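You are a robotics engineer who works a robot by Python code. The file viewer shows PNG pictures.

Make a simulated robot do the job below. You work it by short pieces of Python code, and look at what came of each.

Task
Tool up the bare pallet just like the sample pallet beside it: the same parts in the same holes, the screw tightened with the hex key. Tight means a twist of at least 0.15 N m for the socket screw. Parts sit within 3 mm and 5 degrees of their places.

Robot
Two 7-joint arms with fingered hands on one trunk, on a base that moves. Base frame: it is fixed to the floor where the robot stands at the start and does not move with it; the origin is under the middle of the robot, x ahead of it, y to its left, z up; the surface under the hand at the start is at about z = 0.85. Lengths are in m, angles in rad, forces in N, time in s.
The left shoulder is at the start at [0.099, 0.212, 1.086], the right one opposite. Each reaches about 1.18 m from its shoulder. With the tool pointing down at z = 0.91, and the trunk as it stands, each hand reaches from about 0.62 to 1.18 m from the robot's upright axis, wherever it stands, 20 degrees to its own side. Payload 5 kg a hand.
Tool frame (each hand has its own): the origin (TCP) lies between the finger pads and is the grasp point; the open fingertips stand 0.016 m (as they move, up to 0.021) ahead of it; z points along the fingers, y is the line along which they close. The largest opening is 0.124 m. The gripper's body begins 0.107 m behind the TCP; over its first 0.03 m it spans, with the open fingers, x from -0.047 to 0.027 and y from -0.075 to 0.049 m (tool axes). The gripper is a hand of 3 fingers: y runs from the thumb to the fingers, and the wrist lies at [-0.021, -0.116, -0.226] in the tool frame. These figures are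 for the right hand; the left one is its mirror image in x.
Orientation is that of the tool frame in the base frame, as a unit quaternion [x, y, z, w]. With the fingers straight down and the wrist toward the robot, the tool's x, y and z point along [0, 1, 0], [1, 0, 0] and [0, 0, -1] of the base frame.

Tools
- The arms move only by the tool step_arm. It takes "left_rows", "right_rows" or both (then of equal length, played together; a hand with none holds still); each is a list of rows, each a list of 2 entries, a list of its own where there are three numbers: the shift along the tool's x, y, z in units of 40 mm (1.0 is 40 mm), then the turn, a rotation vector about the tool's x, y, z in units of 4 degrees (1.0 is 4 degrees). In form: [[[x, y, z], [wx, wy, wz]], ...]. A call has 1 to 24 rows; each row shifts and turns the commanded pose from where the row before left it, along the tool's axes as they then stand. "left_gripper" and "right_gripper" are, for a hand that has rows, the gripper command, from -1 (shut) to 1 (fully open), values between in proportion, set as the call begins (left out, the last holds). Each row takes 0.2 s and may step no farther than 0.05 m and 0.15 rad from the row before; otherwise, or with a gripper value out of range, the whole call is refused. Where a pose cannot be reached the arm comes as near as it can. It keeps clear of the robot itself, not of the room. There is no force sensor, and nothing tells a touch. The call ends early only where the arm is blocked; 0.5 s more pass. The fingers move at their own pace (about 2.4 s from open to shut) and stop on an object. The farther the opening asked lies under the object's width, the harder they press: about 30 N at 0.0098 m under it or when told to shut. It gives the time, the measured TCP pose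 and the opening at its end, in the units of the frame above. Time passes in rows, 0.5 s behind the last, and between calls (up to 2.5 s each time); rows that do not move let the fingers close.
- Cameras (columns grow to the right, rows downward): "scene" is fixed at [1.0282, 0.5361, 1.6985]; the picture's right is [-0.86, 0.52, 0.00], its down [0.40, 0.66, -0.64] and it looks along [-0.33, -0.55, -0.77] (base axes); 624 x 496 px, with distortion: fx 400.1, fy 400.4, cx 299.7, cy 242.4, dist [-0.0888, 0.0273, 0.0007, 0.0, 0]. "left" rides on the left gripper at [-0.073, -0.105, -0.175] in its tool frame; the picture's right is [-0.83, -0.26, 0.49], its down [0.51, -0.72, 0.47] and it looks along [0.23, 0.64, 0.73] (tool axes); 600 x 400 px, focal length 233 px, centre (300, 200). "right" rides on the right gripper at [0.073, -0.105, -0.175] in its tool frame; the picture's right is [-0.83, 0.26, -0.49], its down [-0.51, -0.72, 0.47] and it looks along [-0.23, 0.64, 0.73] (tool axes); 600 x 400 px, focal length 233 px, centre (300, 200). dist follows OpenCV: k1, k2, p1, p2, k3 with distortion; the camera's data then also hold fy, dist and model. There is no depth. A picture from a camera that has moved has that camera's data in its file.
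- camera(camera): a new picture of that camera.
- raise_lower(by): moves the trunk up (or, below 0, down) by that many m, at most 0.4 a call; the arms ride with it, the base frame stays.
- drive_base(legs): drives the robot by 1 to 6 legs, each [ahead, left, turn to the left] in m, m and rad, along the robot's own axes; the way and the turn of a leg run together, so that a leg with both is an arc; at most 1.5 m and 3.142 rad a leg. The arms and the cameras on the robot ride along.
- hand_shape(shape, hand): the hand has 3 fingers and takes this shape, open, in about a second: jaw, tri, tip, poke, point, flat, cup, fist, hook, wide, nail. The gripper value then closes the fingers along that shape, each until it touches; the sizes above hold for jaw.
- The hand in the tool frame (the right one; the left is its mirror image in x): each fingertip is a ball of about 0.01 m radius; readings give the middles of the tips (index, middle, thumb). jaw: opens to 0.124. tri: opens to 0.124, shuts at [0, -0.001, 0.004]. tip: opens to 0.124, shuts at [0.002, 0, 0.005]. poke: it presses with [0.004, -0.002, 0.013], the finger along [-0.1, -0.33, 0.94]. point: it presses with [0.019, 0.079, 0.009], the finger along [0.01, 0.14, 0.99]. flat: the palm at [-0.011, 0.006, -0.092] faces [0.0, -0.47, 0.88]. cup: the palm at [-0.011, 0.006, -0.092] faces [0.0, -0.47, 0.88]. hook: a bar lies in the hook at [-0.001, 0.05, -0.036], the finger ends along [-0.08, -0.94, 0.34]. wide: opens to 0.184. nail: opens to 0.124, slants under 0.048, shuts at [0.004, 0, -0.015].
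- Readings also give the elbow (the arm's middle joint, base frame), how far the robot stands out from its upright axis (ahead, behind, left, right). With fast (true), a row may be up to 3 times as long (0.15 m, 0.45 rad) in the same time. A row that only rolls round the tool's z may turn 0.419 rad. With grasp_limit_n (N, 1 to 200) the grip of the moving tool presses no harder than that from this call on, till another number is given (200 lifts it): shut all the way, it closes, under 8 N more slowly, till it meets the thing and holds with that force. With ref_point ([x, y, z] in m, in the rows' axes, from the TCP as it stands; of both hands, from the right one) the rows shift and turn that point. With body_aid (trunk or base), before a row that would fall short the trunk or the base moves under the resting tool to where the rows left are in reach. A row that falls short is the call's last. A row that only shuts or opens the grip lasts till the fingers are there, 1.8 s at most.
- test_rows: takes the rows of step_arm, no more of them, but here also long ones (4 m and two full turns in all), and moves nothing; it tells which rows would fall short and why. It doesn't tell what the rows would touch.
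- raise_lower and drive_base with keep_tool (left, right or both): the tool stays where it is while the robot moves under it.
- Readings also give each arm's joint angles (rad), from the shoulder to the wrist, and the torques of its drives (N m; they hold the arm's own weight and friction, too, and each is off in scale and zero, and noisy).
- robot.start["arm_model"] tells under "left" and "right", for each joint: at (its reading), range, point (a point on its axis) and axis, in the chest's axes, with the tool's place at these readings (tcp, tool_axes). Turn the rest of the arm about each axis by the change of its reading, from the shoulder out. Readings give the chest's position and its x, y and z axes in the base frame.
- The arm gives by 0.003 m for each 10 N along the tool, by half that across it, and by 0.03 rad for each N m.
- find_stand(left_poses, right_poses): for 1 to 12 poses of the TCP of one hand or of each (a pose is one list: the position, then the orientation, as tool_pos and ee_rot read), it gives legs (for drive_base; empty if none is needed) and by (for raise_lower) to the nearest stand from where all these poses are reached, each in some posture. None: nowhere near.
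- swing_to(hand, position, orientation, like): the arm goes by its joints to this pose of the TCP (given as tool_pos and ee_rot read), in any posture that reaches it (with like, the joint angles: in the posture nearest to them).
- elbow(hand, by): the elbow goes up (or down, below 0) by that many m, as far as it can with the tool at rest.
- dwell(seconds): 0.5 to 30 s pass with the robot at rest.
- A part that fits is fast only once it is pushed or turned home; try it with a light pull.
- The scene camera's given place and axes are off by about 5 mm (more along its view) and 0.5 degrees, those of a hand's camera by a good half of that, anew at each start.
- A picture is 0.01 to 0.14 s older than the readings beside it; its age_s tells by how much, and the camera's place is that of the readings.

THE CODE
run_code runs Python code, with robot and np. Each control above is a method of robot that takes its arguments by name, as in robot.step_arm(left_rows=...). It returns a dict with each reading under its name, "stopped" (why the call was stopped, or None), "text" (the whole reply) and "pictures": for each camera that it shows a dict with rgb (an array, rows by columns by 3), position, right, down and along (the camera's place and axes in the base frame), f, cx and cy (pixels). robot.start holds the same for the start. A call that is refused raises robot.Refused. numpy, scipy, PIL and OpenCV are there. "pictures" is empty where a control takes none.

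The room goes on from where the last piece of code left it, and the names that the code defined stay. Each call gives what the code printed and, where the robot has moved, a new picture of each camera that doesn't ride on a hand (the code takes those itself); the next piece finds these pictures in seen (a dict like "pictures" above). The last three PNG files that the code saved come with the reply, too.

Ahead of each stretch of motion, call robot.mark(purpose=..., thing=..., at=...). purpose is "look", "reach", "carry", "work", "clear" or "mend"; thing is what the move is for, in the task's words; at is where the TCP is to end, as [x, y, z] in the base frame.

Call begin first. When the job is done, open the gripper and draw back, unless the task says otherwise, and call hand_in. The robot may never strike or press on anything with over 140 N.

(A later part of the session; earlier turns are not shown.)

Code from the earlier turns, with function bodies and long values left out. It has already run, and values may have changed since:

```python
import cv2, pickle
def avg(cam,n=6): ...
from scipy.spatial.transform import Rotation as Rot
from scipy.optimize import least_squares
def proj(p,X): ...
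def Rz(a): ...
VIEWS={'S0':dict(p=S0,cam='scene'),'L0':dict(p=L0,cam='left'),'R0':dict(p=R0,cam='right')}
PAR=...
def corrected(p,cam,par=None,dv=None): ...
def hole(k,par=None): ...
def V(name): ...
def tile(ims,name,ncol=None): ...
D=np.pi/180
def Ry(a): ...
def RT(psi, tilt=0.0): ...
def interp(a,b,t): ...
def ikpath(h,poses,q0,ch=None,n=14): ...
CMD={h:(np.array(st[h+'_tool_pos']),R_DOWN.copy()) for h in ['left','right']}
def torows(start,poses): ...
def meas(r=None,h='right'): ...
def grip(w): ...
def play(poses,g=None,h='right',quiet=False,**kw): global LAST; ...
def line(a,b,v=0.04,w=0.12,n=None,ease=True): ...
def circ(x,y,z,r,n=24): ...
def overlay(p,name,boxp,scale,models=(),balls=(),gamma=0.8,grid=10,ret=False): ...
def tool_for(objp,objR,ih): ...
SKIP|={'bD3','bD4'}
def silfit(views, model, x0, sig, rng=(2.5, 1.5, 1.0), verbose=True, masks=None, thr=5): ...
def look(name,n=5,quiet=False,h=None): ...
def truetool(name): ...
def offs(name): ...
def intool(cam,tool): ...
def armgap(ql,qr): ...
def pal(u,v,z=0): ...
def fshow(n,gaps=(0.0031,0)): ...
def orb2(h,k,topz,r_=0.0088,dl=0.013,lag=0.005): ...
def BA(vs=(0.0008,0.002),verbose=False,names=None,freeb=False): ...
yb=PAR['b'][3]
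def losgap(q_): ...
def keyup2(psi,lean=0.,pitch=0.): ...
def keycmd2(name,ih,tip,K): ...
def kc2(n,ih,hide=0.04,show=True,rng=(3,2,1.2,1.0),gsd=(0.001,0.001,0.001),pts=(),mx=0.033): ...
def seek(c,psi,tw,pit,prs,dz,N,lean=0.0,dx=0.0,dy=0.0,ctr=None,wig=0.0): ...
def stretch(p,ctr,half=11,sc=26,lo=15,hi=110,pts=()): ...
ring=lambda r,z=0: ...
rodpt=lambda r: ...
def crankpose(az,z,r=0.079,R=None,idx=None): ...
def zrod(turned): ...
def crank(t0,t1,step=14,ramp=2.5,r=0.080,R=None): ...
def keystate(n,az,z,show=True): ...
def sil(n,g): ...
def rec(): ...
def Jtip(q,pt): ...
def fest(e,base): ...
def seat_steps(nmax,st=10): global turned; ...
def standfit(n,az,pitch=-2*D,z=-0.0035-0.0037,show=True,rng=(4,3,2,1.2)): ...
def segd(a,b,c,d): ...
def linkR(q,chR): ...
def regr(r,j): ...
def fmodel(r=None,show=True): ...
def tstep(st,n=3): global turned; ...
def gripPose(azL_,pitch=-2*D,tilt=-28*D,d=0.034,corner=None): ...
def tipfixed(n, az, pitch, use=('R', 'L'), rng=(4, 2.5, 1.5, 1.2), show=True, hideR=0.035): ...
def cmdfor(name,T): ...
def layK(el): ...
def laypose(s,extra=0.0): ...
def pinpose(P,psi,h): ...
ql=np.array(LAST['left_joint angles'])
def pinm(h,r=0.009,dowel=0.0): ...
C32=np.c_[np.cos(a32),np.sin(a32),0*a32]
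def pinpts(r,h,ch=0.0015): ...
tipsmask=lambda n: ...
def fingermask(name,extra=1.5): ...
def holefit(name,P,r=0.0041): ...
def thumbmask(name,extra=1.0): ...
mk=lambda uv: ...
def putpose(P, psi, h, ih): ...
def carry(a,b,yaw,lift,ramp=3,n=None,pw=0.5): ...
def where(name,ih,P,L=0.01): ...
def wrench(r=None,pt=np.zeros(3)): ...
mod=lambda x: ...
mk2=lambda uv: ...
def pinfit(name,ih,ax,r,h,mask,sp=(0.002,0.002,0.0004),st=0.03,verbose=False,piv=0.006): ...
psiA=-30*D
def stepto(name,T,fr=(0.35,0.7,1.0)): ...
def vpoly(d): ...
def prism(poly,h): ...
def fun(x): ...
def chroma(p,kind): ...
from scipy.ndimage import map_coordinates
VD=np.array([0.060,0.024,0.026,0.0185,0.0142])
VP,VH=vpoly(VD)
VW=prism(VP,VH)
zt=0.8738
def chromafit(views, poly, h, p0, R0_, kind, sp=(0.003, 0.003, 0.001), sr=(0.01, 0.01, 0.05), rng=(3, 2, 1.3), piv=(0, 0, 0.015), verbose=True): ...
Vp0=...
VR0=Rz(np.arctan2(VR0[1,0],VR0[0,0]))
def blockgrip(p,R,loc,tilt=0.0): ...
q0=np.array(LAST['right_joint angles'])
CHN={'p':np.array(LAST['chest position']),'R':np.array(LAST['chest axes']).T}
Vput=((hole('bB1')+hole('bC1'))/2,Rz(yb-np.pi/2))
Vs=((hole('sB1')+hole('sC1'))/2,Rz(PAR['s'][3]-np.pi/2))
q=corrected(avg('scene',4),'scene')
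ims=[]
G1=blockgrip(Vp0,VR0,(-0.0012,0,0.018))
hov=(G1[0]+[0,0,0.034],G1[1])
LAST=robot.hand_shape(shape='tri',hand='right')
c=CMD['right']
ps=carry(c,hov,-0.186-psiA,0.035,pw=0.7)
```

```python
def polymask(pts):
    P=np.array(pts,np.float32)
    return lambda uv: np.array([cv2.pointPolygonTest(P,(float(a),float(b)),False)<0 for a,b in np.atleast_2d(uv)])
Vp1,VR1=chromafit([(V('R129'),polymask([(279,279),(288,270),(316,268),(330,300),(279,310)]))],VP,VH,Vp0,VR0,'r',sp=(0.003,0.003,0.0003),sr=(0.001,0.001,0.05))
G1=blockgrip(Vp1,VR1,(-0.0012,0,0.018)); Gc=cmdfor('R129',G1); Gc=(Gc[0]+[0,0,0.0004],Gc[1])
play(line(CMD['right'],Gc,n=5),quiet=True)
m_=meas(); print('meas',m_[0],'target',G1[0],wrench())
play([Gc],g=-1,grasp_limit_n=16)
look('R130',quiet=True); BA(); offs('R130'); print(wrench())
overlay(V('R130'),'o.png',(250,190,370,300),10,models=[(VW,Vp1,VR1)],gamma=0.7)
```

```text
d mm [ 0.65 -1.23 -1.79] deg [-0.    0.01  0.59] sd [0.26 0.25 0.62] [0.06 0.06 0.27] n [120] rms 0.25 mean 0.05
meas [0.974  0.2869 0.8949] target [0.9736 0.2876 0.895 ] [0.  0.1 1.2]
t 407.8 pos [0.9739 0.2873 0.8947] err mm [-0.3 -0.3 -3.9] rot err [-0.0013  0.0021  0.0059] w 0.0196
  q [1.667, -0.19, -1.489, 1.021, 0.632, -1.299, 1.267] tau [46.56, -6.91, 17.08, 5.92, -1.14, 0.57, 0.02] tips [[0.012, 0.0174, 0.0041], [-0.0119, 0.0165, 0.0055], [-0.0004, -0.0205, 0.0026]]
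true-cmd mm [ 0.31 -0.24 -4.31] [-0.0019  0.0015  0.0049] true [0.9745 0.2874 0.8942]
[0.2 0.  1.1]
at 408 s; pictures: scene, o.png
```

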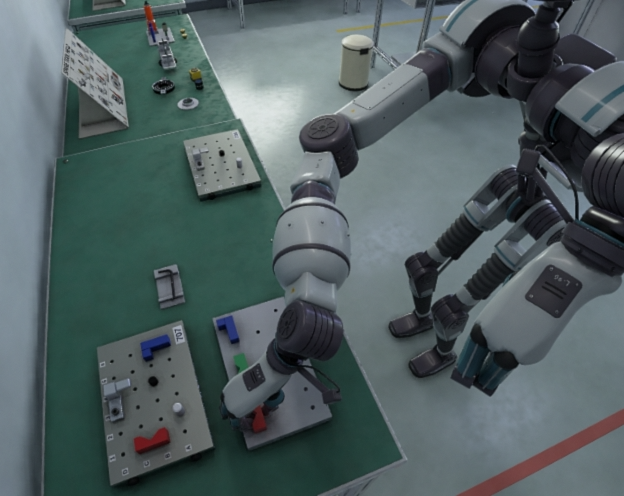

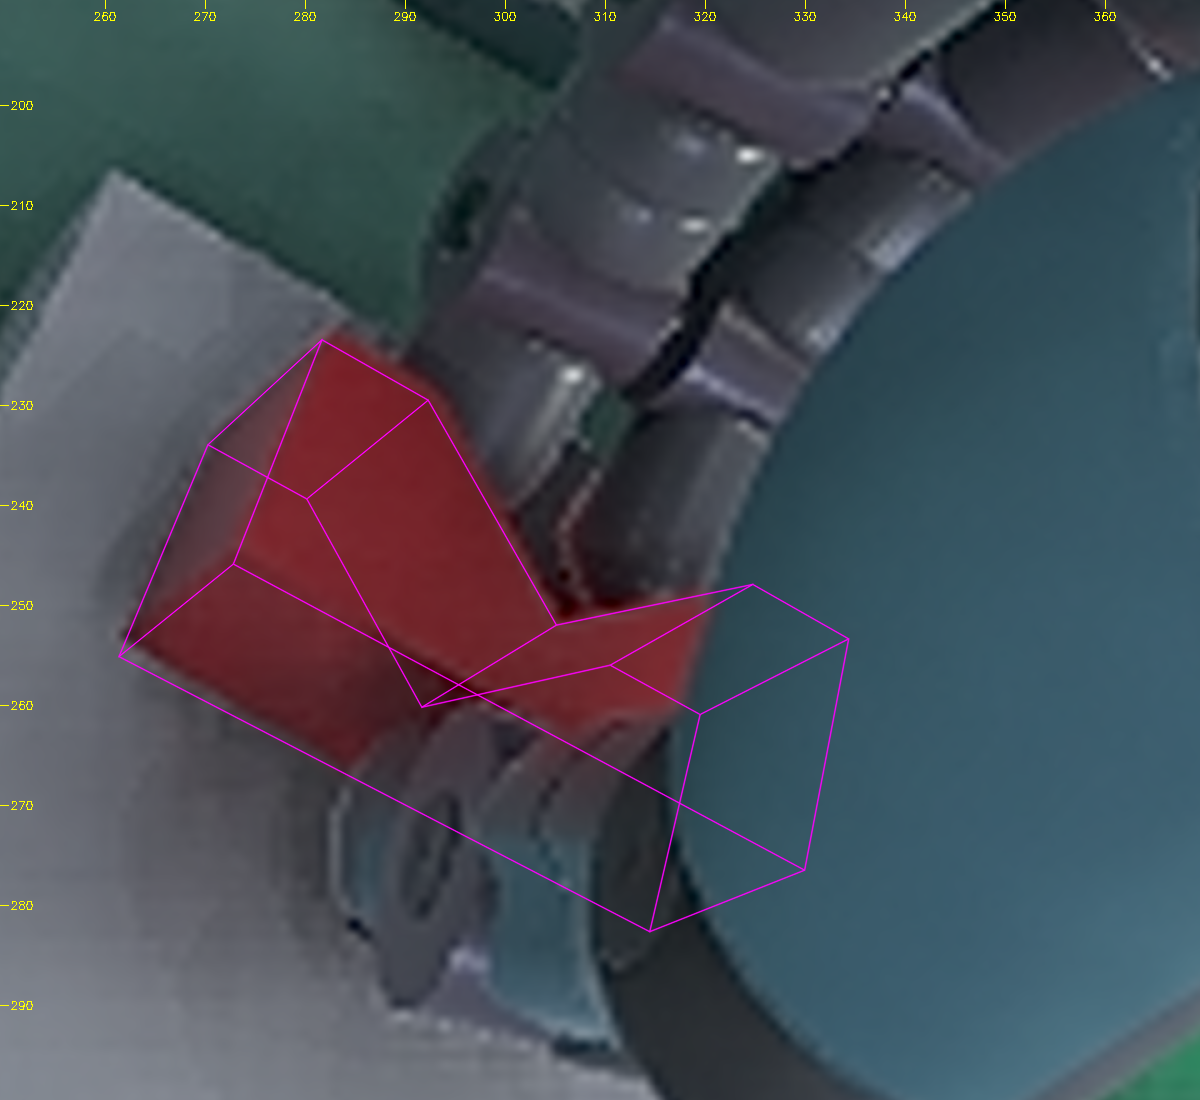

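```python
c=CMD['right']
robot.mark(purpose='carry',thing='red V block to holes B1 and C1',at=blockgrip(*Vput,(-0.0012,0,0.018))[0].tolist())
play([(c[0]+np.array([0,0,z]),c[1]) for z in (0.003,0.009,0.017,0.03,0.044,0.052)]); print(wrench())
look('R131',quiet=True); BA(); offs('R131')
t0_=truetool('R130'); ihV0=(t0_[1].T@(Vp0-t0_[0]),t0_[1].T@VR0); t=truetool('R131')
dw=circ(0,0.02,0,0.004)+circ(0,-0.02,0,0.004)
tile([overlay(V('R130'),'t.png',(240,205,330,295),10,models=[(VW,Vp0,VR0)],gamma=0.7,ret=True),
      overlay(V('R131'),'t.png',(240,205,330,295),10,models=[(VW,t[0]+t[1]@ihV0[0],t[1]@ihV0[1]),(dw,Vp0,VR0)],gamma=0.7,ret=True)],'o.png',2)
```

```text
t 409.4 pos [0.9727 0.2901 0.9462] err mm [-1.5  2.5 -4.4] rot err [-0.0013  0.0021  0.0059] w 0.0173
  q [1.719, -0.183, -1.454, 1.065, 0.668, -1.36, 1.251] tau [47.32, -5.49, 17.94, 5.65, -1.05, 0.55, -0.08] tips [[0.012, 0.0174, 0.0041], [-0.0119, 0.0165, 0.0055], [0.0006, -0.0203, 0.0025]]
[-0.6 -0.3  1.6]
true-cmd mm [-1.32  2.32 -3.99] [-0.0003  0.0016  0.0036] true [0.9729 0.2899 0.9466]
at 409 s; pictures: scene, o.png
```

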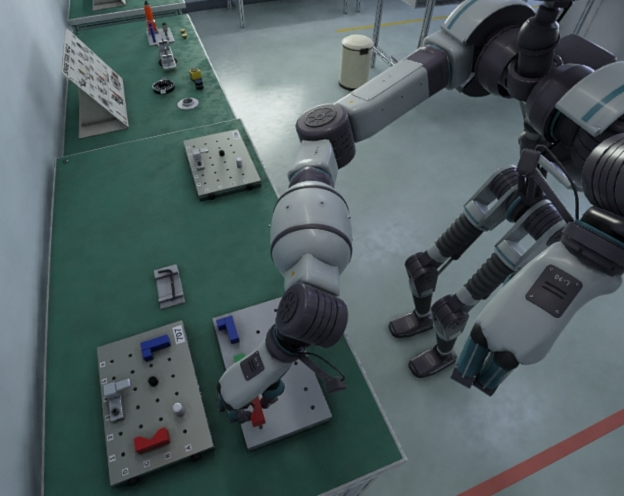

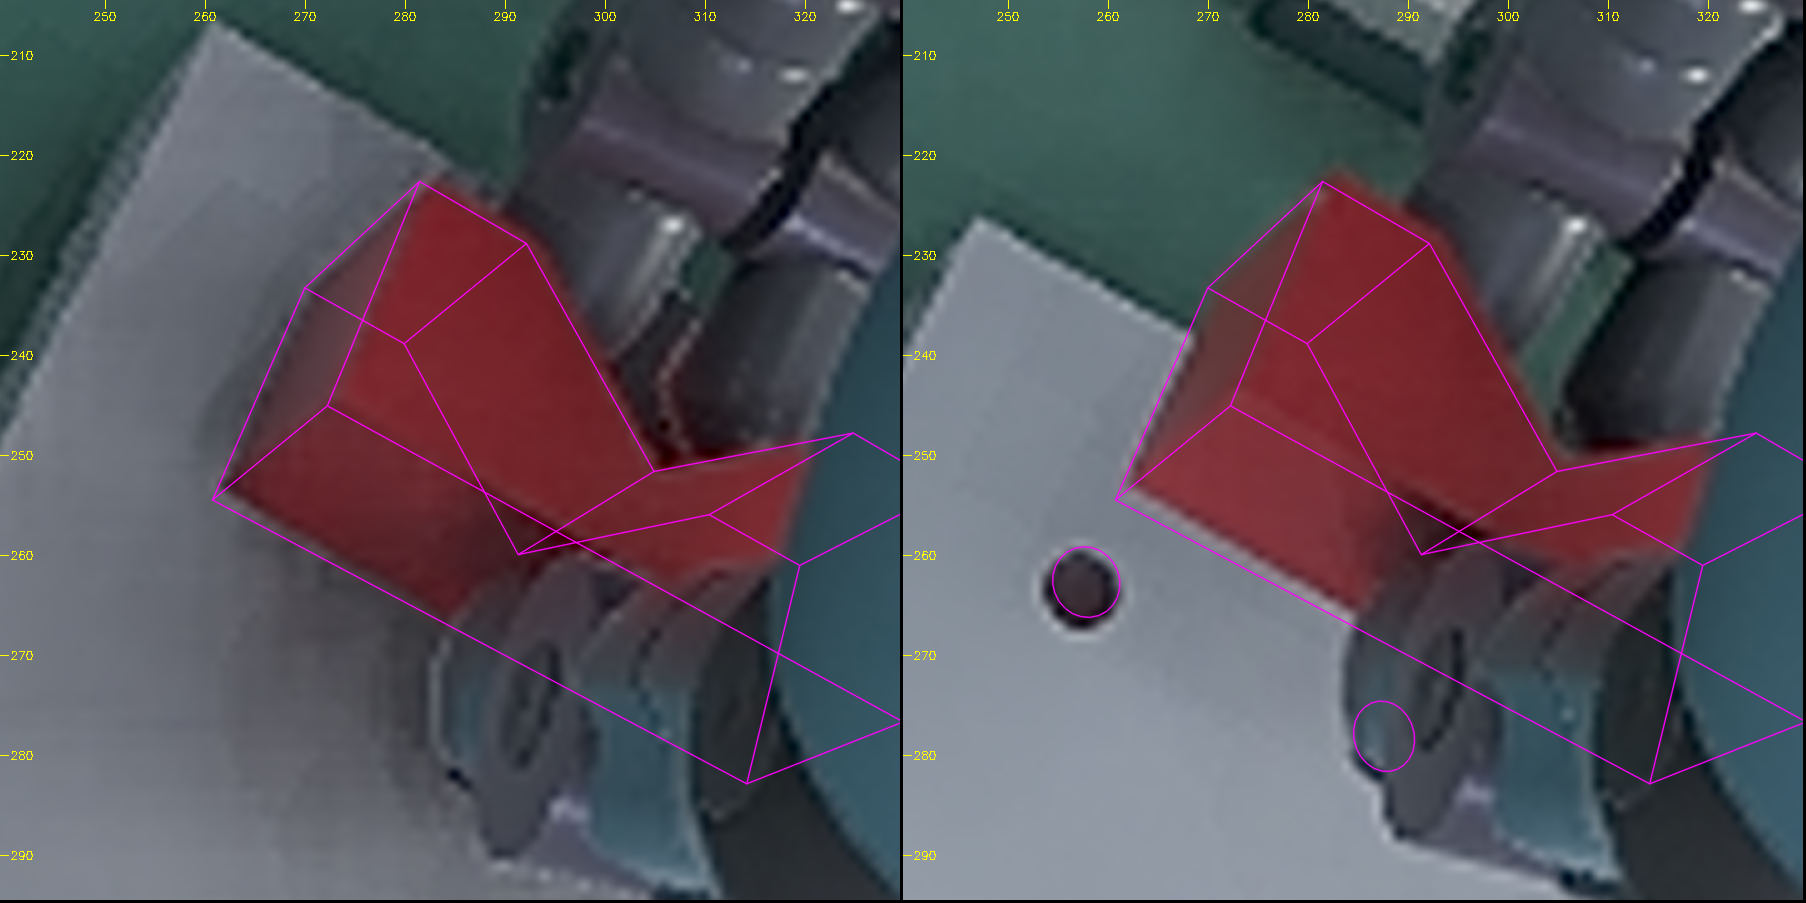

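```python
mV=polymask([(283,268),(291,256),(317,255),(319,240),(345,240),(345,300),(280,300)])
mV2=lambda uv: mV(uv)&~((uv[:,0]>303)&(uv[:,0]<310)&(uv[:,1]>245)&(uv[:,1]<254))
def inhand(name,poly,h,ih,kind,mask,sp=(0.003,0.003,0.0004),sr=(0.015,0.015,0.05),show=None,boxp=(250,205,330,280)):
    t=truetool(name); cam=intool(V(name),t)
    p,R=chromafit([(cam,mask)],poly,h,ih[0],ih[1],kind,sp=sp,sr=sr)
    print('in hand',(p*1000).round(2),'axes',R[:,0].round(3),R[:,2].round(3))
    if show: return (p,R),overlay(cam,'t.png',boxp,11,models=[(prism(poly,h),p,R)],gamma=0.7,ret=True)
    return p,R
print(ihV0)
i1,im1=inhand('R130',VP,VH,ihV0,'r',mV2,show=True); i2,im2=inhand('R131',VP,VH,ihV0,'r',mV2,show=True)
tile([im1,im2],'o.png',2)
xh=holefit('R131',Vp0+VR0@np.array([0,0.02,0])); print(VR0.T@(np.r_[xh[:2],zt]-Vp0)*1000)
t0_=truetool('R130'); print('block by R130 fit',VR0.T@(t0_[0]+t0_[1]@i1[0]-Vp0)*1000)
```

```text
(array([ 0.0011, -0.001 ,  0.0204]), array([[-0.0136,  0.9999,  0.0023],
       [ 0.9999,  0.0136,  0.0004],
       [ 0.0004,  0.0023, -1.    ]]))
 d mm [-1.14  0.8   0.37] deg [ 0.01 -0.06  0.75] sd [0.18 0.32 0.55] [0.59 0.52 0.58] n [85] rms 0.27 mean 0.03
in hand [-0.03 -0.23 20.82] axes [-0.027  1.     0.001] [ 0.003  0.001 -1.   ]
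 d mm [-0.85  1.3   0.17] deg [-0.03 -0.01  0.76] sd [0.14 0.25 0.41] [0.57 0.49 0.56] n [84] rms 0.14 mean 0.02
in hand [ 0.28  0.28 20.61] axes [-0.027  1.    -0.   ] [ 0.002 -0.    -1.   ]
[-1.1874 20.1558  0.    ]
block by R130 fit [ 0.8178 -1.1426 -0.3756]
at 409 s; pictures: o.png
```

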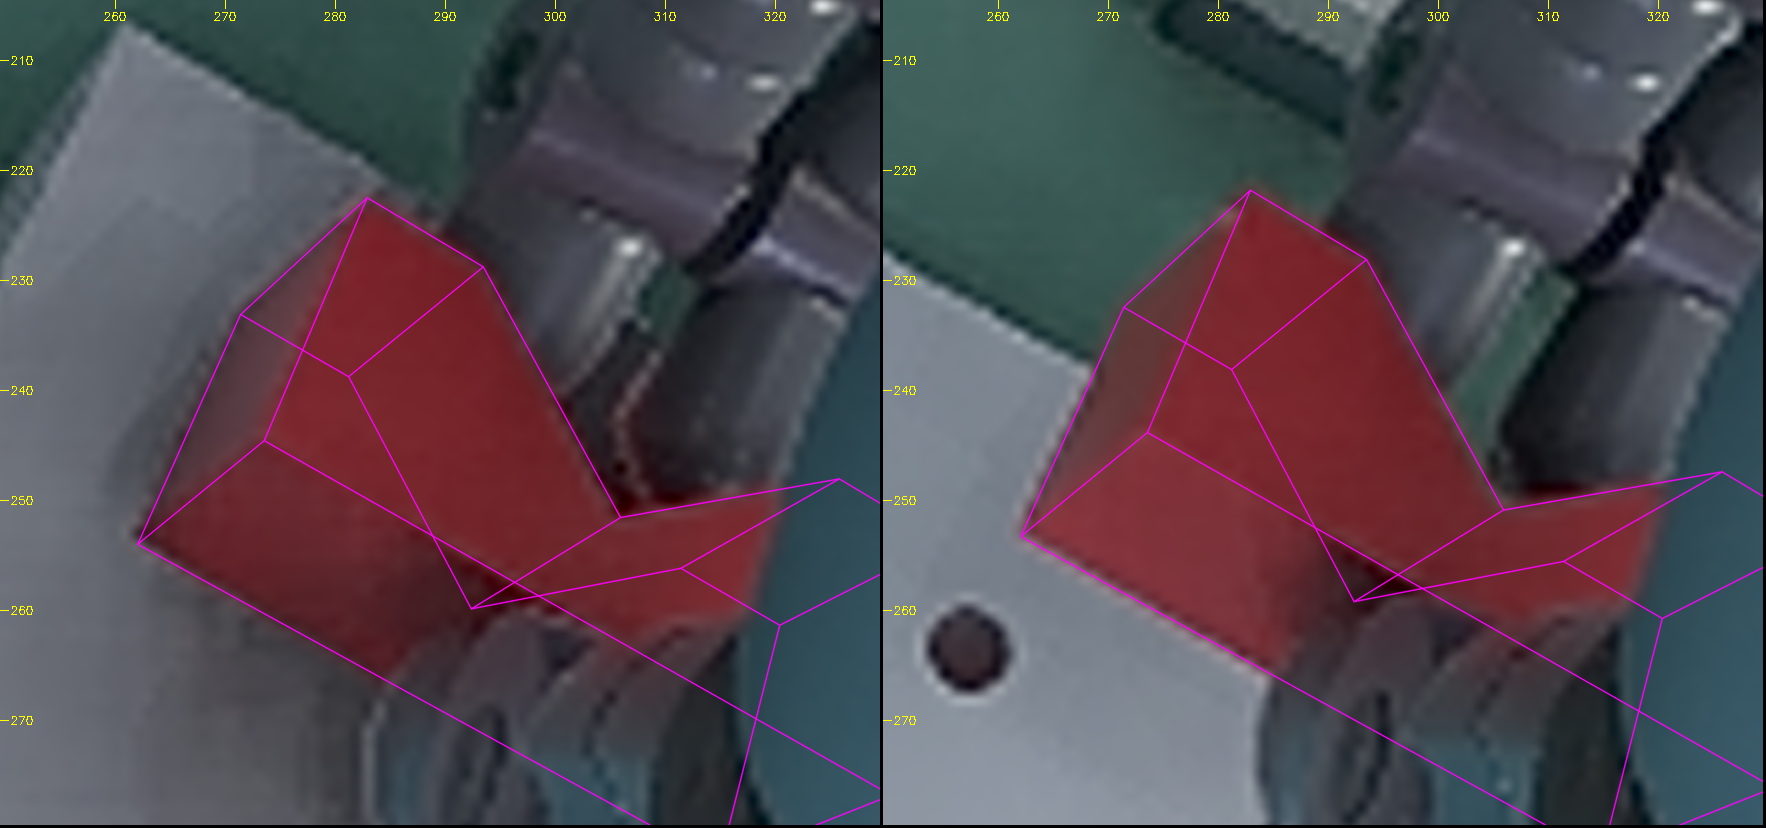

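```python
vs=[]
for k in VIEWS:
    p=V(k); P=Vs[0]+[0,0,0.013]; d=(P-p['position'])@np.array(p['along'])
    if d<=0.05: continue
    uv=proj(p,P)[0]
    if 30<uv[0]<570 and 25<uv[1]<375 and chroma(p,'r')[int(uv[1]),int(uv[0])]>15 and np.linalg.norm(P-p['position'])<1.0: vs.append((k,round(float(np.linalg.norm(P-p['position'])),2)))
print(vs)
for k,d in vs:
    print(k,end=' '); p,R=chromafit([(V(k),None)],VP,VH,*Vs,'r',sp=(0.003,0.003,0.0001),sr=(0.001,0.001,0.01),verbose=False); print((Vs[1].T@(p-Vs[0])*1000).round(2))
print('scene',end=' '); p,R=chromafit([(q,None)],VP,VH,*Vs,'r',sp=(0.003,0.003,0.0001),sr=(0.001,0.001,0.01),verbose=False); print((Vs[1].T@(p-Vs[0])*1000).round(2))
# tray: hole in the scene view against the block's earlier place in that view
qn=corrected(avg('scene',5),'scene')
x1=silfit([qn],lambda x: C32*x[2]+np.array([x[0],x[1],zt]),np.array([*(Vp0+VR0@np.array([0,0.02,0]))[:2],0.0042]),np.array([0.003,0.003,0.0005]),verbose=False)
p,R=chromafit([(q,None)],VP,VH,Vp0,VR0,'r',sp=(0.003,0.003,0.0001),sr=(0.001,0.001,0.01),verbose=False)
print('tray hole rel. block (scene)',VR0.T@(np.r_[x1[:2],zt]-p)*1000)
```

```text
[('L0', 0.82), ('R1', 0.9), ('L1', 0.88), ('R13', 0.46), ('R14', 0.45), ('L18', 0.88), ('L30', 0.55), ('L33', 0.55), ('R33', 0.92), ('L34', 0.55), ('R34', 0.92), ('L35', 0.62), ('R51', 0.91), ('R52', 0.91), ('R53', 0.91), ('R54', 0.86), ('R112', 0.49), ('R113', 0.48), ('R114', 0.5), ('R129', 0.38), ('R130', 0.37), ('R131', 0.4)]
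L0 [ 0.25  1.75 -0.01]
R1 [ 0.68  0.49 -0.01]
L1 [ 0.2   0.75 -0.  ]
R13 [ 0.57  0.77 -0.02]
R14 [ 0.53  0.57 -0.03]
L18 [ 0.35  0.47 -0.  ]
L30 [-1.2   0.74 -0.09]
L33 [-1.23  0.85 -0.13]
R33 [-6.62  4.32 -0.03]
L34 [-1.27  0.76 -0.14]
R34 [-9.85  5.49 -0.03]
L35 [-0.52  0.74 -0.03]
R51 [-9.3   2.56 -0.  ]
R52 [-1.44  0.12 -0.03]
R53 [-2.65  0.62 -0.01]
R54 [-1.73  0.91 -0.04]
R112 [ 0.76  0.81 -0.03]
R113 [ 0.23  1.03 -0.04]
R114 [ 0.56  0.73 -0.03]
R129 [ 1.43  0.79 -0.05]
R130 [ 1.26  1.43 -0.02]
R131 [ 1.44  1.   -0.03]
scene [ 2.79  0.94 -0.03]
tray hole rel. block (scene) [-1.2966 22.2985  0.0093]
at 409 s; pictures: none, as the robot has not moved
```

```python
DV=np.array([-0.001,0,0])
def blockpose(target,ih,dow,h):
    # tool pose that puts the middle between the dowels h over the middle between the holes
    return tool_for(target[0]+[0,0,h]-target[1]@dow,target[1],ih)
def bwhere(name,ih,dow,target):
    t=truetool(name); p=t[0]+t[1]@(ih[0]+ih[1]@dow); R=t[1]@ih[1]; E=Rot.from_matrix(target[1].T@R).as_rotvec()
    print('dowel middle - holes (block axes, mm)',(target[1].T@(p-target[0])*1000).round(2),'deg',np.degrees(E).round(2))
ihV=i2
hov=blockpose(Vput,ihV,DV,0.016); c=CMD['right']
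ps=carry(c,hov,-91*D,0.035,pw=0.6)
print(len(ps),[np.round(p[0],3).tolist() for p in ps[-6:]])
ok=robot.test_rows(right_rows=torows(c,ps))['text'].split('\n')[0]; print(ok)
assert ok.startswith('every')
play(ps)
look('R132'); BA(); offs('R132')
i3,im=inhand('R132',VP,VH,ihV,'r',mV2,show=True); bwhere('R132',i3,DV,Vput); print(wrench())
tile([im,overlay(V('R132'),'t.png',(200,150,400,330),4,models=[(dw,*Vput)],gamma=0.7,ret=True)],'o.png',2)
```

```text
22 [[0.772, -0.301, 0.944], [0.761, -0.333, 0.939], [0.751, -0.361, 0.932], [0.744, -0.381, 0.925], [0.74, -0.392, 0.919], [0.739, -0.396, 0.914]]
every row is in reach
t 414.1 pos [ 0.74   -0.3974  0.9137] err mm [ 1.  -1.6 -0.6] rot err [-0.0035  0.0047  0.0001] w 0.0173
  q [1.805, 0.897, -1.655, 1.726, 0.977, -1.845, 2.346] tau [39.75, 3.72, 20.11, 2.37, -1.14, -0.79, 0.03] tips [[0.012, 0.0174, 0.0041], [-0.0119, 0.0165, 0.0055], [0.0006, -0.0203, 0.0025]]
R132 5 bC4 bC6 bD1 bD2 bD6 r 0.0038
true-cmd mm [ 1.73 -0.92 -0.7 ] [-0.0026  0.0012 -0.0005] true [ 0.7407 -0.3967  0.9136]
 d mm [0.08 0.14 0.29] deg [ 0.32 -0.25  0.34] sd [0.16 0.29 0.49] [0.6  0.5  0.57] n [85] rms 0.18 mean 0.01
in hand [ 0.29  0.34 20.9 ] axes [-0.033  0.999  0.005] [ 0.007  0.006 -1.   ]
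dowel middle - holes (block axes, mm) [ 0.7   1.88 15.01] deg [-0.3   0.16 -0.37]
[-0.3  0.1  0.6]
at 414 s; pictures: scene, o.png
```

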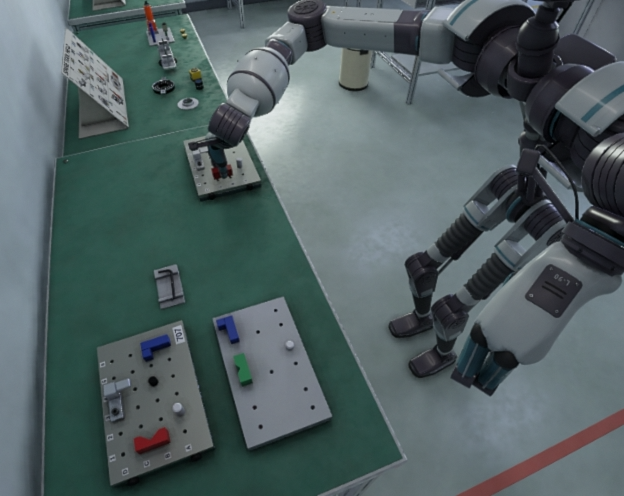

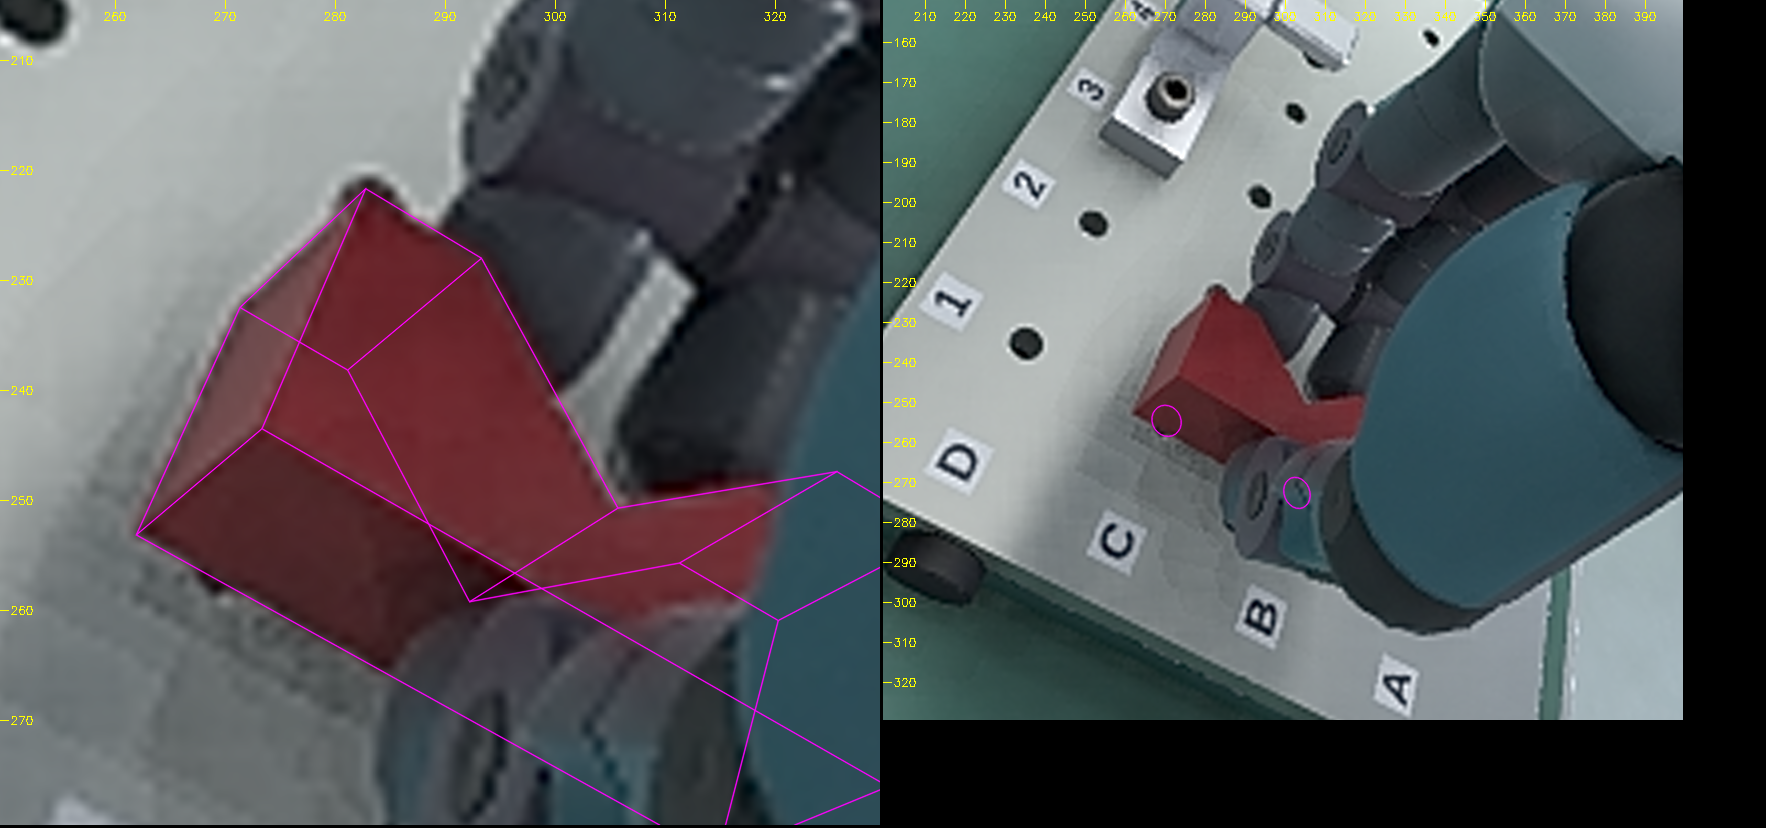

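```python
ihV=interp(i2,i3,0.4)
F=stepto('R132',blockpose(Vput,ihV,DV,0.0105),(0.5,1.0)); print('F',F)
look('R133',quiet=True); BA(); offs('R133'); bwhere('R133',ihV,DV,Vput)
F=stepto('R133',blockpose(Vput,ihV,DV,0.0060),(0.2,0.6,1.0)); print('F',F)
look('R134',quiet=True); BA(); offs('R134'); bwhere('R134',ihV,DV,Vput)
i4,im=inhand('R134',VP,VH,ihV,'r',mV2,show=True,sp=(0.003,0.003,0.001),sr=(0.03,0.03,0.05)); bwhere('R134',i4,DV,Vput); tile([im],'o.png')
```

```text
F [0.  0.5 0.6]
true-cmd mm [ 0.77 -0.63 -0.68] [-0.0056  0.0055 -0.004 ] true [ 0.738  -0.3954  0.9089]
dowel middle - holes (block axes, mm) [-0.03 -1.07 10.52] deg [-0.21 -0.22 -0.2 ]
F [ 0.8 -0.2  0.5]
true-cmd mm [ 0.93 -0.66  0.15] [-0.0046 -0.0015  0.0008] true [ 0.7391 -0.3958  0.9052]
dowel middle - holes (block axes, mm) [-0.05  0.3   6.83] deg [0.39 0.13 0.28]
 d mm [-1.04  1.46  2.83] deg [ 1.07  0.47 -0.28] sd [0.37 0.69 1.31] [1.02 0.77 0.63] n [84] rms 0.16 mean 0.01
in hand [-0.64  1.48 23.55] axes [-0.024  0.999  0.021] [-0.004  0.021 -1.   ]
dowel middle - holes (block axes, mm) [ 1.16 -0.56  4.01] deg [0.82 1.21 0.57]
at 416 s; pictures: scene, o.png
```

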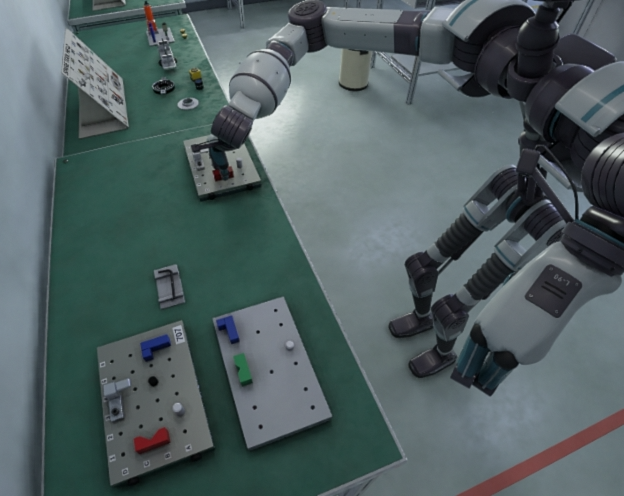

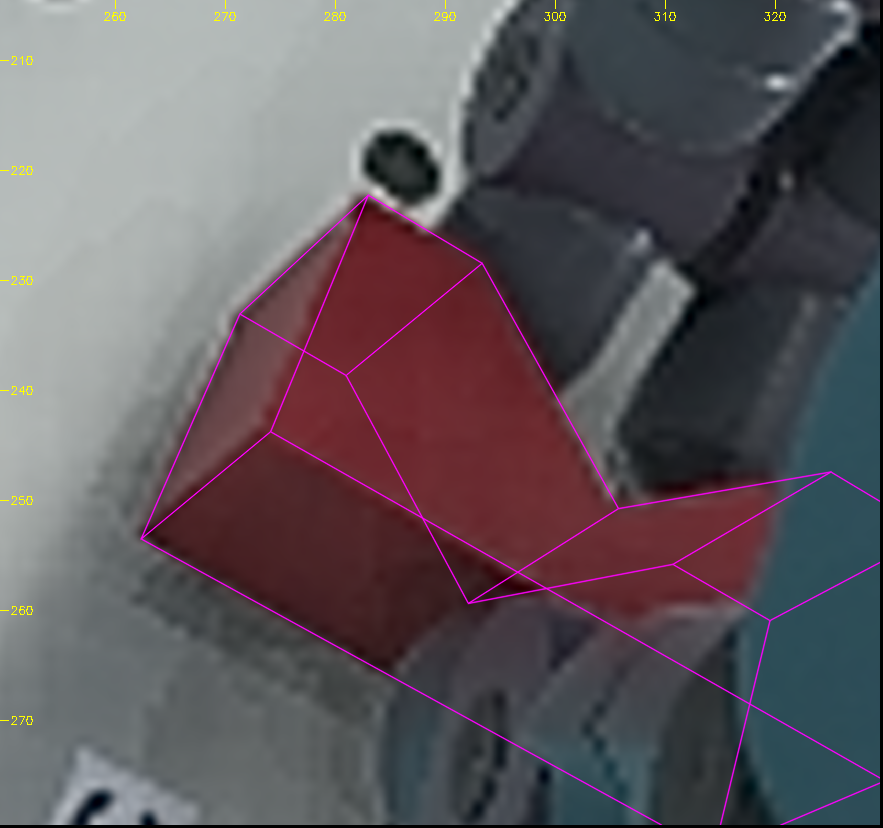

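```python
robot.mark(purpose='work',thing='red V block: push home in B1 and C1',at=blockpose(Vput,ihV,DV,0)[0].tolist())
F=stepto('R134',blockpose(Vput,ihV,DV,0.0015),(0.3,0.7,1.0)); print('F',F)
if F[2]>-4:
    c=CMD['right']; play([(c[0]+[0,0,z],c[1]) for z in (-0.0018,-0.003,-0.0036)],quiet=True); print('F',wrench())
look('R135',quiet=True); BA(); offs('R135'); bwhere('R135',ihV,DV,Vput)
overlay(V('R135'),'o.png',(250,205,330,280),11,models=[(VW,Vput[0]-Vput[1]@DV,Vput[1])],gamma=0.7)
```

```text
F [0.  0.5 0.9]
F [-0.   0.5 -3.8]
true-cmd mm [ 0.85 -0.75  2.06] [-0.0023 -0.0024 -0.003 ] true [ 0.7389 -0.3958  0.8982]
dowel middle - holes (block axes, mm) [ 0.05 -0.05 -0.18] deg [ 0.03  0.14 -0.22]
at 418 s; pictures: scene, o.png
```

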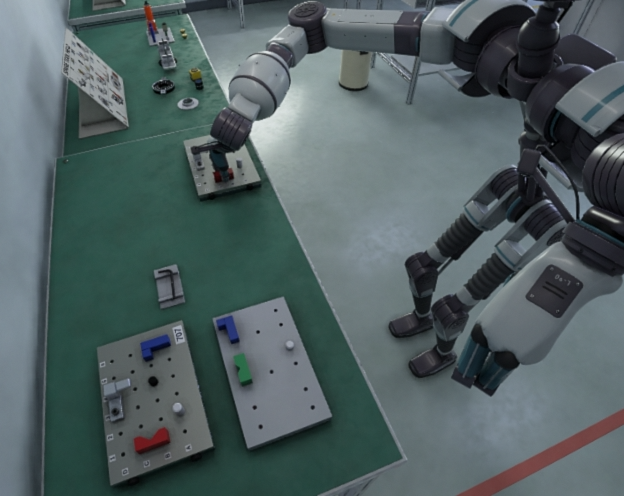

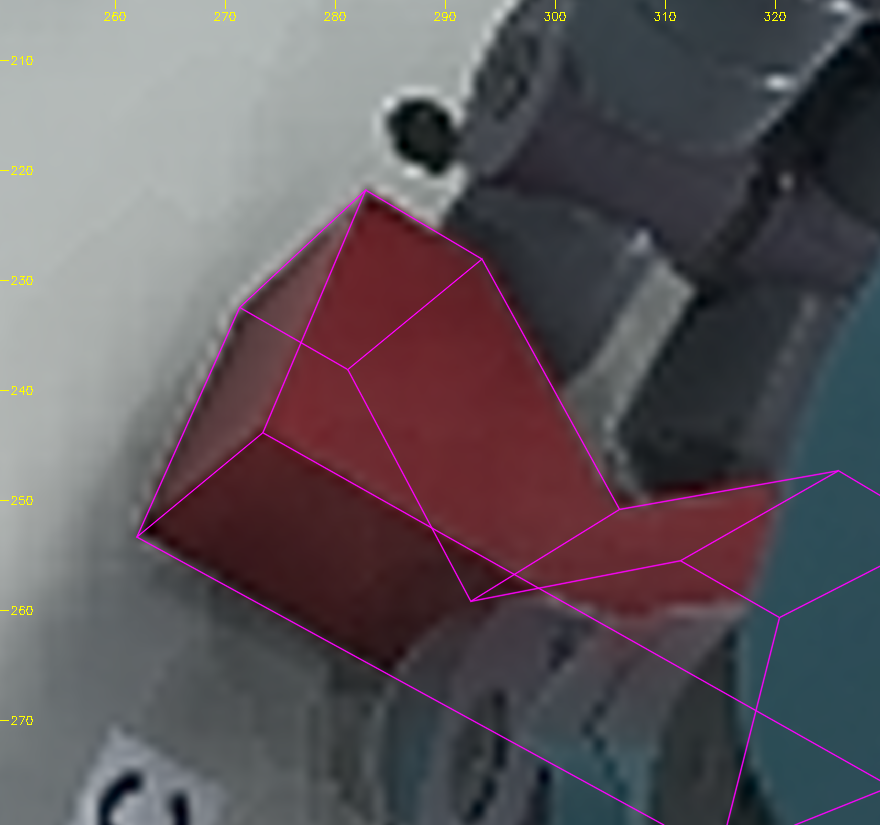

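```python
def lpoly(d):
    L,W,LL,LW=d   # x: toward the short leg, y: along the bar, corner end at -y
    return np.array([(-W/2,L/2),(W/2,L/2),(W/2,-L/2+LW),(-W/2+LL,-L/2+LW),(-W/2+LL,-L/2),(-W/2,-L/2)])
LP=lpoly((0.06,0.018,0.037,0.018)); LH=0.022
Lp0=np.array([0.937,0.091,zt]); LR0=Rz(-0.186)
Ls=((hole('sA6')+hole('sB6'))/2,Rz(PAR['s'][3]+np.pi/2))
def cands(P,kind,dmax=0.45):
    o=[]
    for k in VIEWS:
        p=V(k); d=(P-p['position'])@np.array(p['along'])
        if d<=0.05 or np.linalg.norm(P-p['position'])>dmax: continue
        uv=proj(p,P)[0]
        if 30<uv[0]<570 and 25<uv[1]<385 and chroma(p,kind)[int(uv[1]),int(uv[0])]>20: o.append(k)
    return o
c1=cands(Lp0+[0,0,0.012],'b'); c2=cands(Ls[0]+[0,0,0.012],'b'); print(c1,c2)
ims=[]
for ks,T in ((c1[:2]+c1[-2:],(Lp0,LR0)),(c2[:1]+c2[len(c2)//2:len(c2)//2+1]+c2[-3:-1],Ls)):
    for k in ks:
        uv=proj(V(k),T[0]+[0,0,0.012])[0].astype(int); ims.append(overlay(V(k),'t.png',(uv[0]-55,uv[1]-50,uv[0]+55,uv[1]+50),4,models=[(prism(LP,LH),*T)],ret=True,grid=20))
tile(ims,'o.png',4)
```

```text
['R14', 'R15', 'R16', 'R17', 'R18', 'L31', 'L32', 'L35', 'R112', 'R114', 'R122', 'R123', 'R124', 'R129', 'R130', 'R131'] ['R15', 'R18', 'L30', 'L31', 'L32', 'L33', 'L34', 'R108', 'R109', 'R110', 'R111', 'R124']
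at 418 s; pictures: o.png
```

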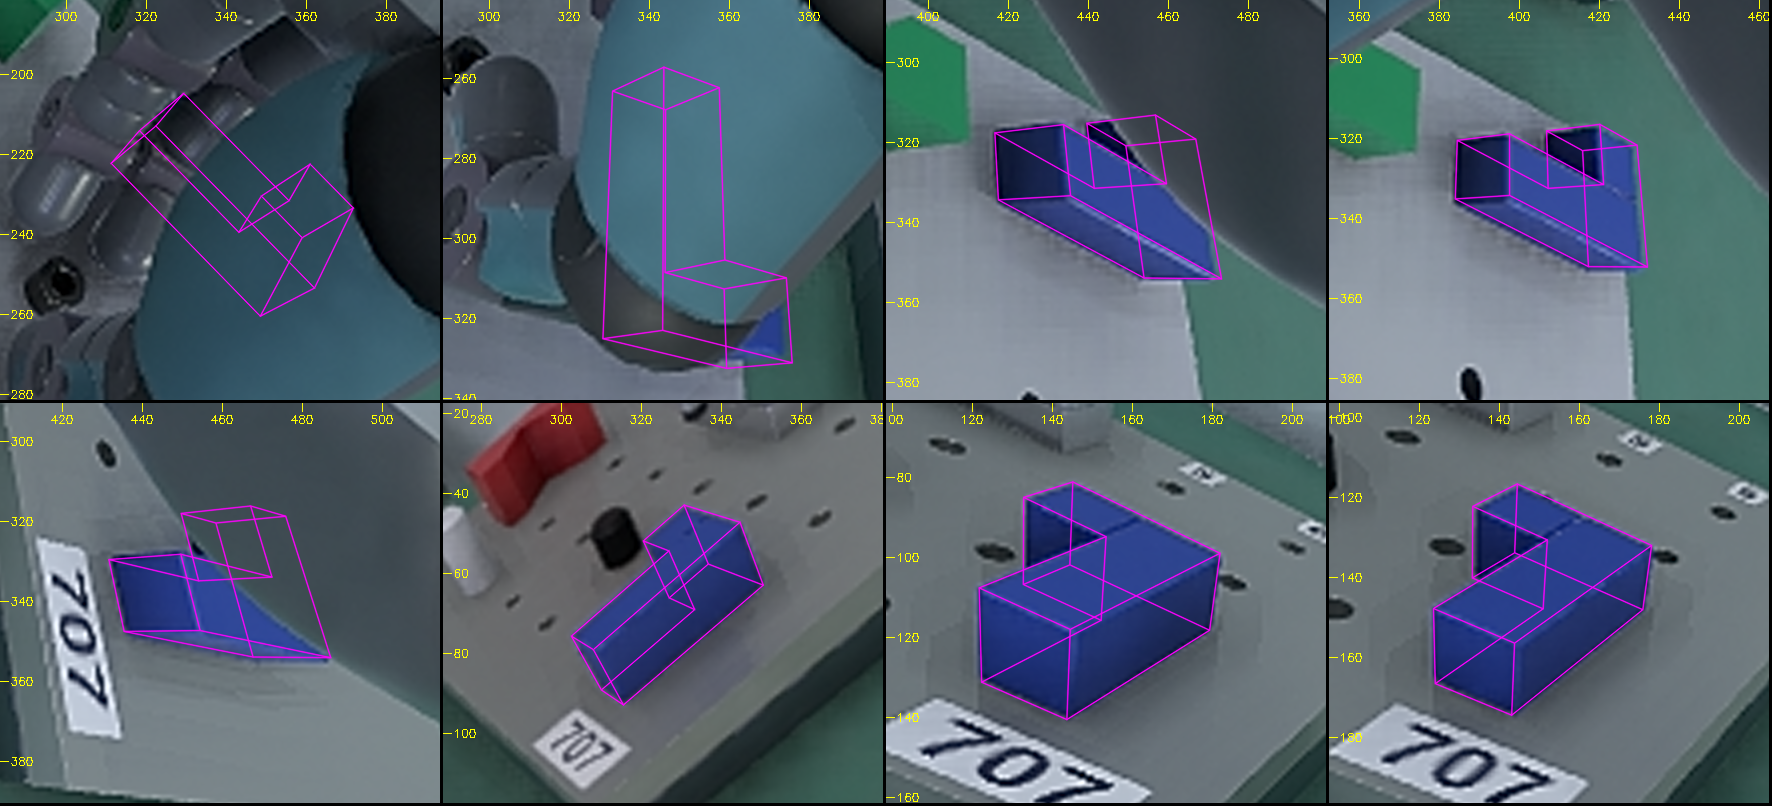

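```python
vs=[(V(k),None) for k in ('R108','R109','R111','L32','L31')]
for dims,h in (((0.06,0.018,0.037,0.018),0.022),((0.06,0.018,0.036,0.018),0.022),((0.06,0.018,0.038,0.018),0.022),((0.058,0.018,0.037,0.018),0.022),((0.06,0.018,0.037,0.018),0.021),((0.06,0.019,0.037,0.018),0.022)):
    print(dims,h,end=''); p,R=chromafit(vs,lpoly(dims),h,*Ls,'b',sp=(0.003,0.003,0.0002),sr=(0.001,0.001,0.02)); print('     ',(Ls[1].T@(p-Ls[0])*1000).round(2))
Lp1,LR1=chromafit([(V(k),None) for k in ('R122','R131')],LP,LH,Lp0,LR0,'b',sp=(0.003,0.003,0.0001),sr=(0.001,0.001,0.01)); print(Lp1)
```

```text
(0.06, 0.018, 0.037, 0.018) 0.022 d mm [-0.04 -0.12  0.16] deg [-0.23  0.78 -0.43] sd [0.08 0.05 0.06] [0.18 0.1  0.09] n [153, 158, 162, 169, 168] rms 0.28 mean 0.13
      [-0.22  0.22  0.17]
(0.06, 0.018, 0.036, 0.018) 0.022 d mm [-0.08  0.01  0.19] deg [-0.03  0.64  0.07] sd [0.08 0.05 0.06] [0.07 0.1  0.09] n [153, 157, 161, 167, 167] rms 0.28 mean 0.05
      [-0.03  0.25  0.19]
(0.06, 0.018, 0.038, 0.018) 0.022 d mm [ 0.02 -0.15  0.15] deg [-0.86  0.86 -0.79] sd [0.08 0.05 0.06] [0.2 0.1 0.1] n [152, 158, 162, 169, 169] rms 0.35 mean 0.20
      [-0.4   0.15  0.16]
(0.058, 0.018, 0.037, 0.018) 0.022 d mm [-0.36 -0.14  0.27] deg [-0.52 -0.08 -1.7 ] sd [0.09 0.06 0.06] [0.19 0.08 0.1 ] n [151, 156, 159, 165, 165] rms 0.29 mean 0.03
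      [-0.33  0.29  0.27]
(0.06, 0.018, 0.037, 0.018) 0.021 d mm [-0.27 -0.29  0.82] deg [ 0.    0.21 -0.63] sd [0.08 0.05 0.06] [0.06 0.09 0.09] n [151, 157, 160, 166, 167] rms 0.25 mean -0.04
      [-0.33  0.27  0.82]
(0.06, 0.019, 0.037, 0.018) 0.022 d mm [0.24 0.06 0.18] deg [-0.07  0.96  0.46] sd [0.08 0.05 0.06] [0.1  0.1  0.08] n [153, 159, 163, 169, 169] rms 0.29 mean 0.21
      [0.04 0.02 0.18]
 d mm [-0.85  0.38 -0.67] deg [0.74 0.03 0.04] sd [0.09 0.13 0.15] [0.29 0.07 0.18] n [137, 136] rms 0.35 mean 0.07
[0.9361 0.0916 0.8731]
at 418 s; pictures: none, as the robot has not moved
```

```python
LP=lpoly((0.06,0.018,0.036,0.018)); LH=0.0217; LW_=prism(LP,LH)
Lp0=np.array([0.9364,0.0913,zt])
c=CMD['right']
robot.mark(purpose='clear',thing='red V block',at=(c[0]+[0,0,0.05]).tolist())
play([(c[0]+[0,0,z],c[1]) for z in (0.0012,0.002,0.008,0.022,0.038,0.048)],g=grip(0.035),quiet=True)
SKIP.update({'bB1','bC1'})
look('R136',quiet=True); BA()
p,R=chromafit([(V('R136'),polymask([(279,279),(288,268),(316,266),(330,300),(279,310)]))],VP,VH,Vput[0]-Vput[1]@DV,Vput[1],'r',sp=(0.001,0.001,0.001),sr=(0.01,0.01,0.02))
im1=overlay(V('R136'),'t.png',(235,215,330,305),9,models=[(VW,Vput[0]-Vput[1]@DV,Vput[1])],gamma=0.7,ret=True)
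G1=blockgrip(Lp0,LR0,(0,0.013,0.0172)); hov=(G1[0]+[0,0,0.032],G1[1])
c=CMD['right']; ps=carry(c,hov,90*D,0.025,pw=0.7)
ok=robot.test_rows(right_rows=torows(c,ps))['text'].split('\n')[0]; print(len(ps),ok,[round(p[0][2],3) for p in ps])
assert ok.startswith('every')
robot.mark(purpose='reach',thing='blue L block',at=G1[0].tolist())
play(ps)
look('R137'); BA(); offs('R137')
tile([im1,overlay(V('R137'),'t.png',(235,215,330,305),9,models=[(LW_,Lp0,LR0)],gamma=0.7,ret=True)],'o.png',2)
```

```text
d mm [-1.04 -0.15 -1.32] deg [ 0.9   4.21 -2.37] sd [0.35 0.43 1.05] [0.52 0.66 0.45] n [120] rms 0.23 mean -0.01
17 every row is in reach [np.float64(0.947), np.float64(0.951), np.float64(0.955), np.float64(0.959), np.float64(0.961), np.float64(0.962), np.float64(0.962), np.float64(0.962), np.float64(0.96), np.float64(0.958), np.float64(0.955), np.float64(0.951), np.float64(0.947), np.float64(0.941), np.float64(0.936), np.float64(0.931), np.float64(0.928)]
t 423.1 pos [0.9393 0.1032 0.926 ] err mm [ 0.  -0.8 -2. ] rot err [-0.01   -0.0005 -0.001 ] w 0.0364
  q [1.861, 0.206, -1.709, 1.459, 0.833, -1.244, 1.407] tau [47.15, -1.27, 21.03, 0.91, -1.15, 0.45, -0.05] tips [[0.0123, 0.027, 0.0053], [-0.0127, 0.0272, 0.0047], [0.0, -0.0279, 0.0027]]
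R137 13 sA1 sA3 sA4 sA5 sB3 sC2 sC3 sC4 sC5 sD2 sD5 sD6 tH2 r 0.0038
true-cmd mm [-0.84 -0.07 -2.52] [-0.0088  0.0004 -0.0021] true [0.9385 0.1039 0.9255]
at 423 s; pictures: scene, o.png
```

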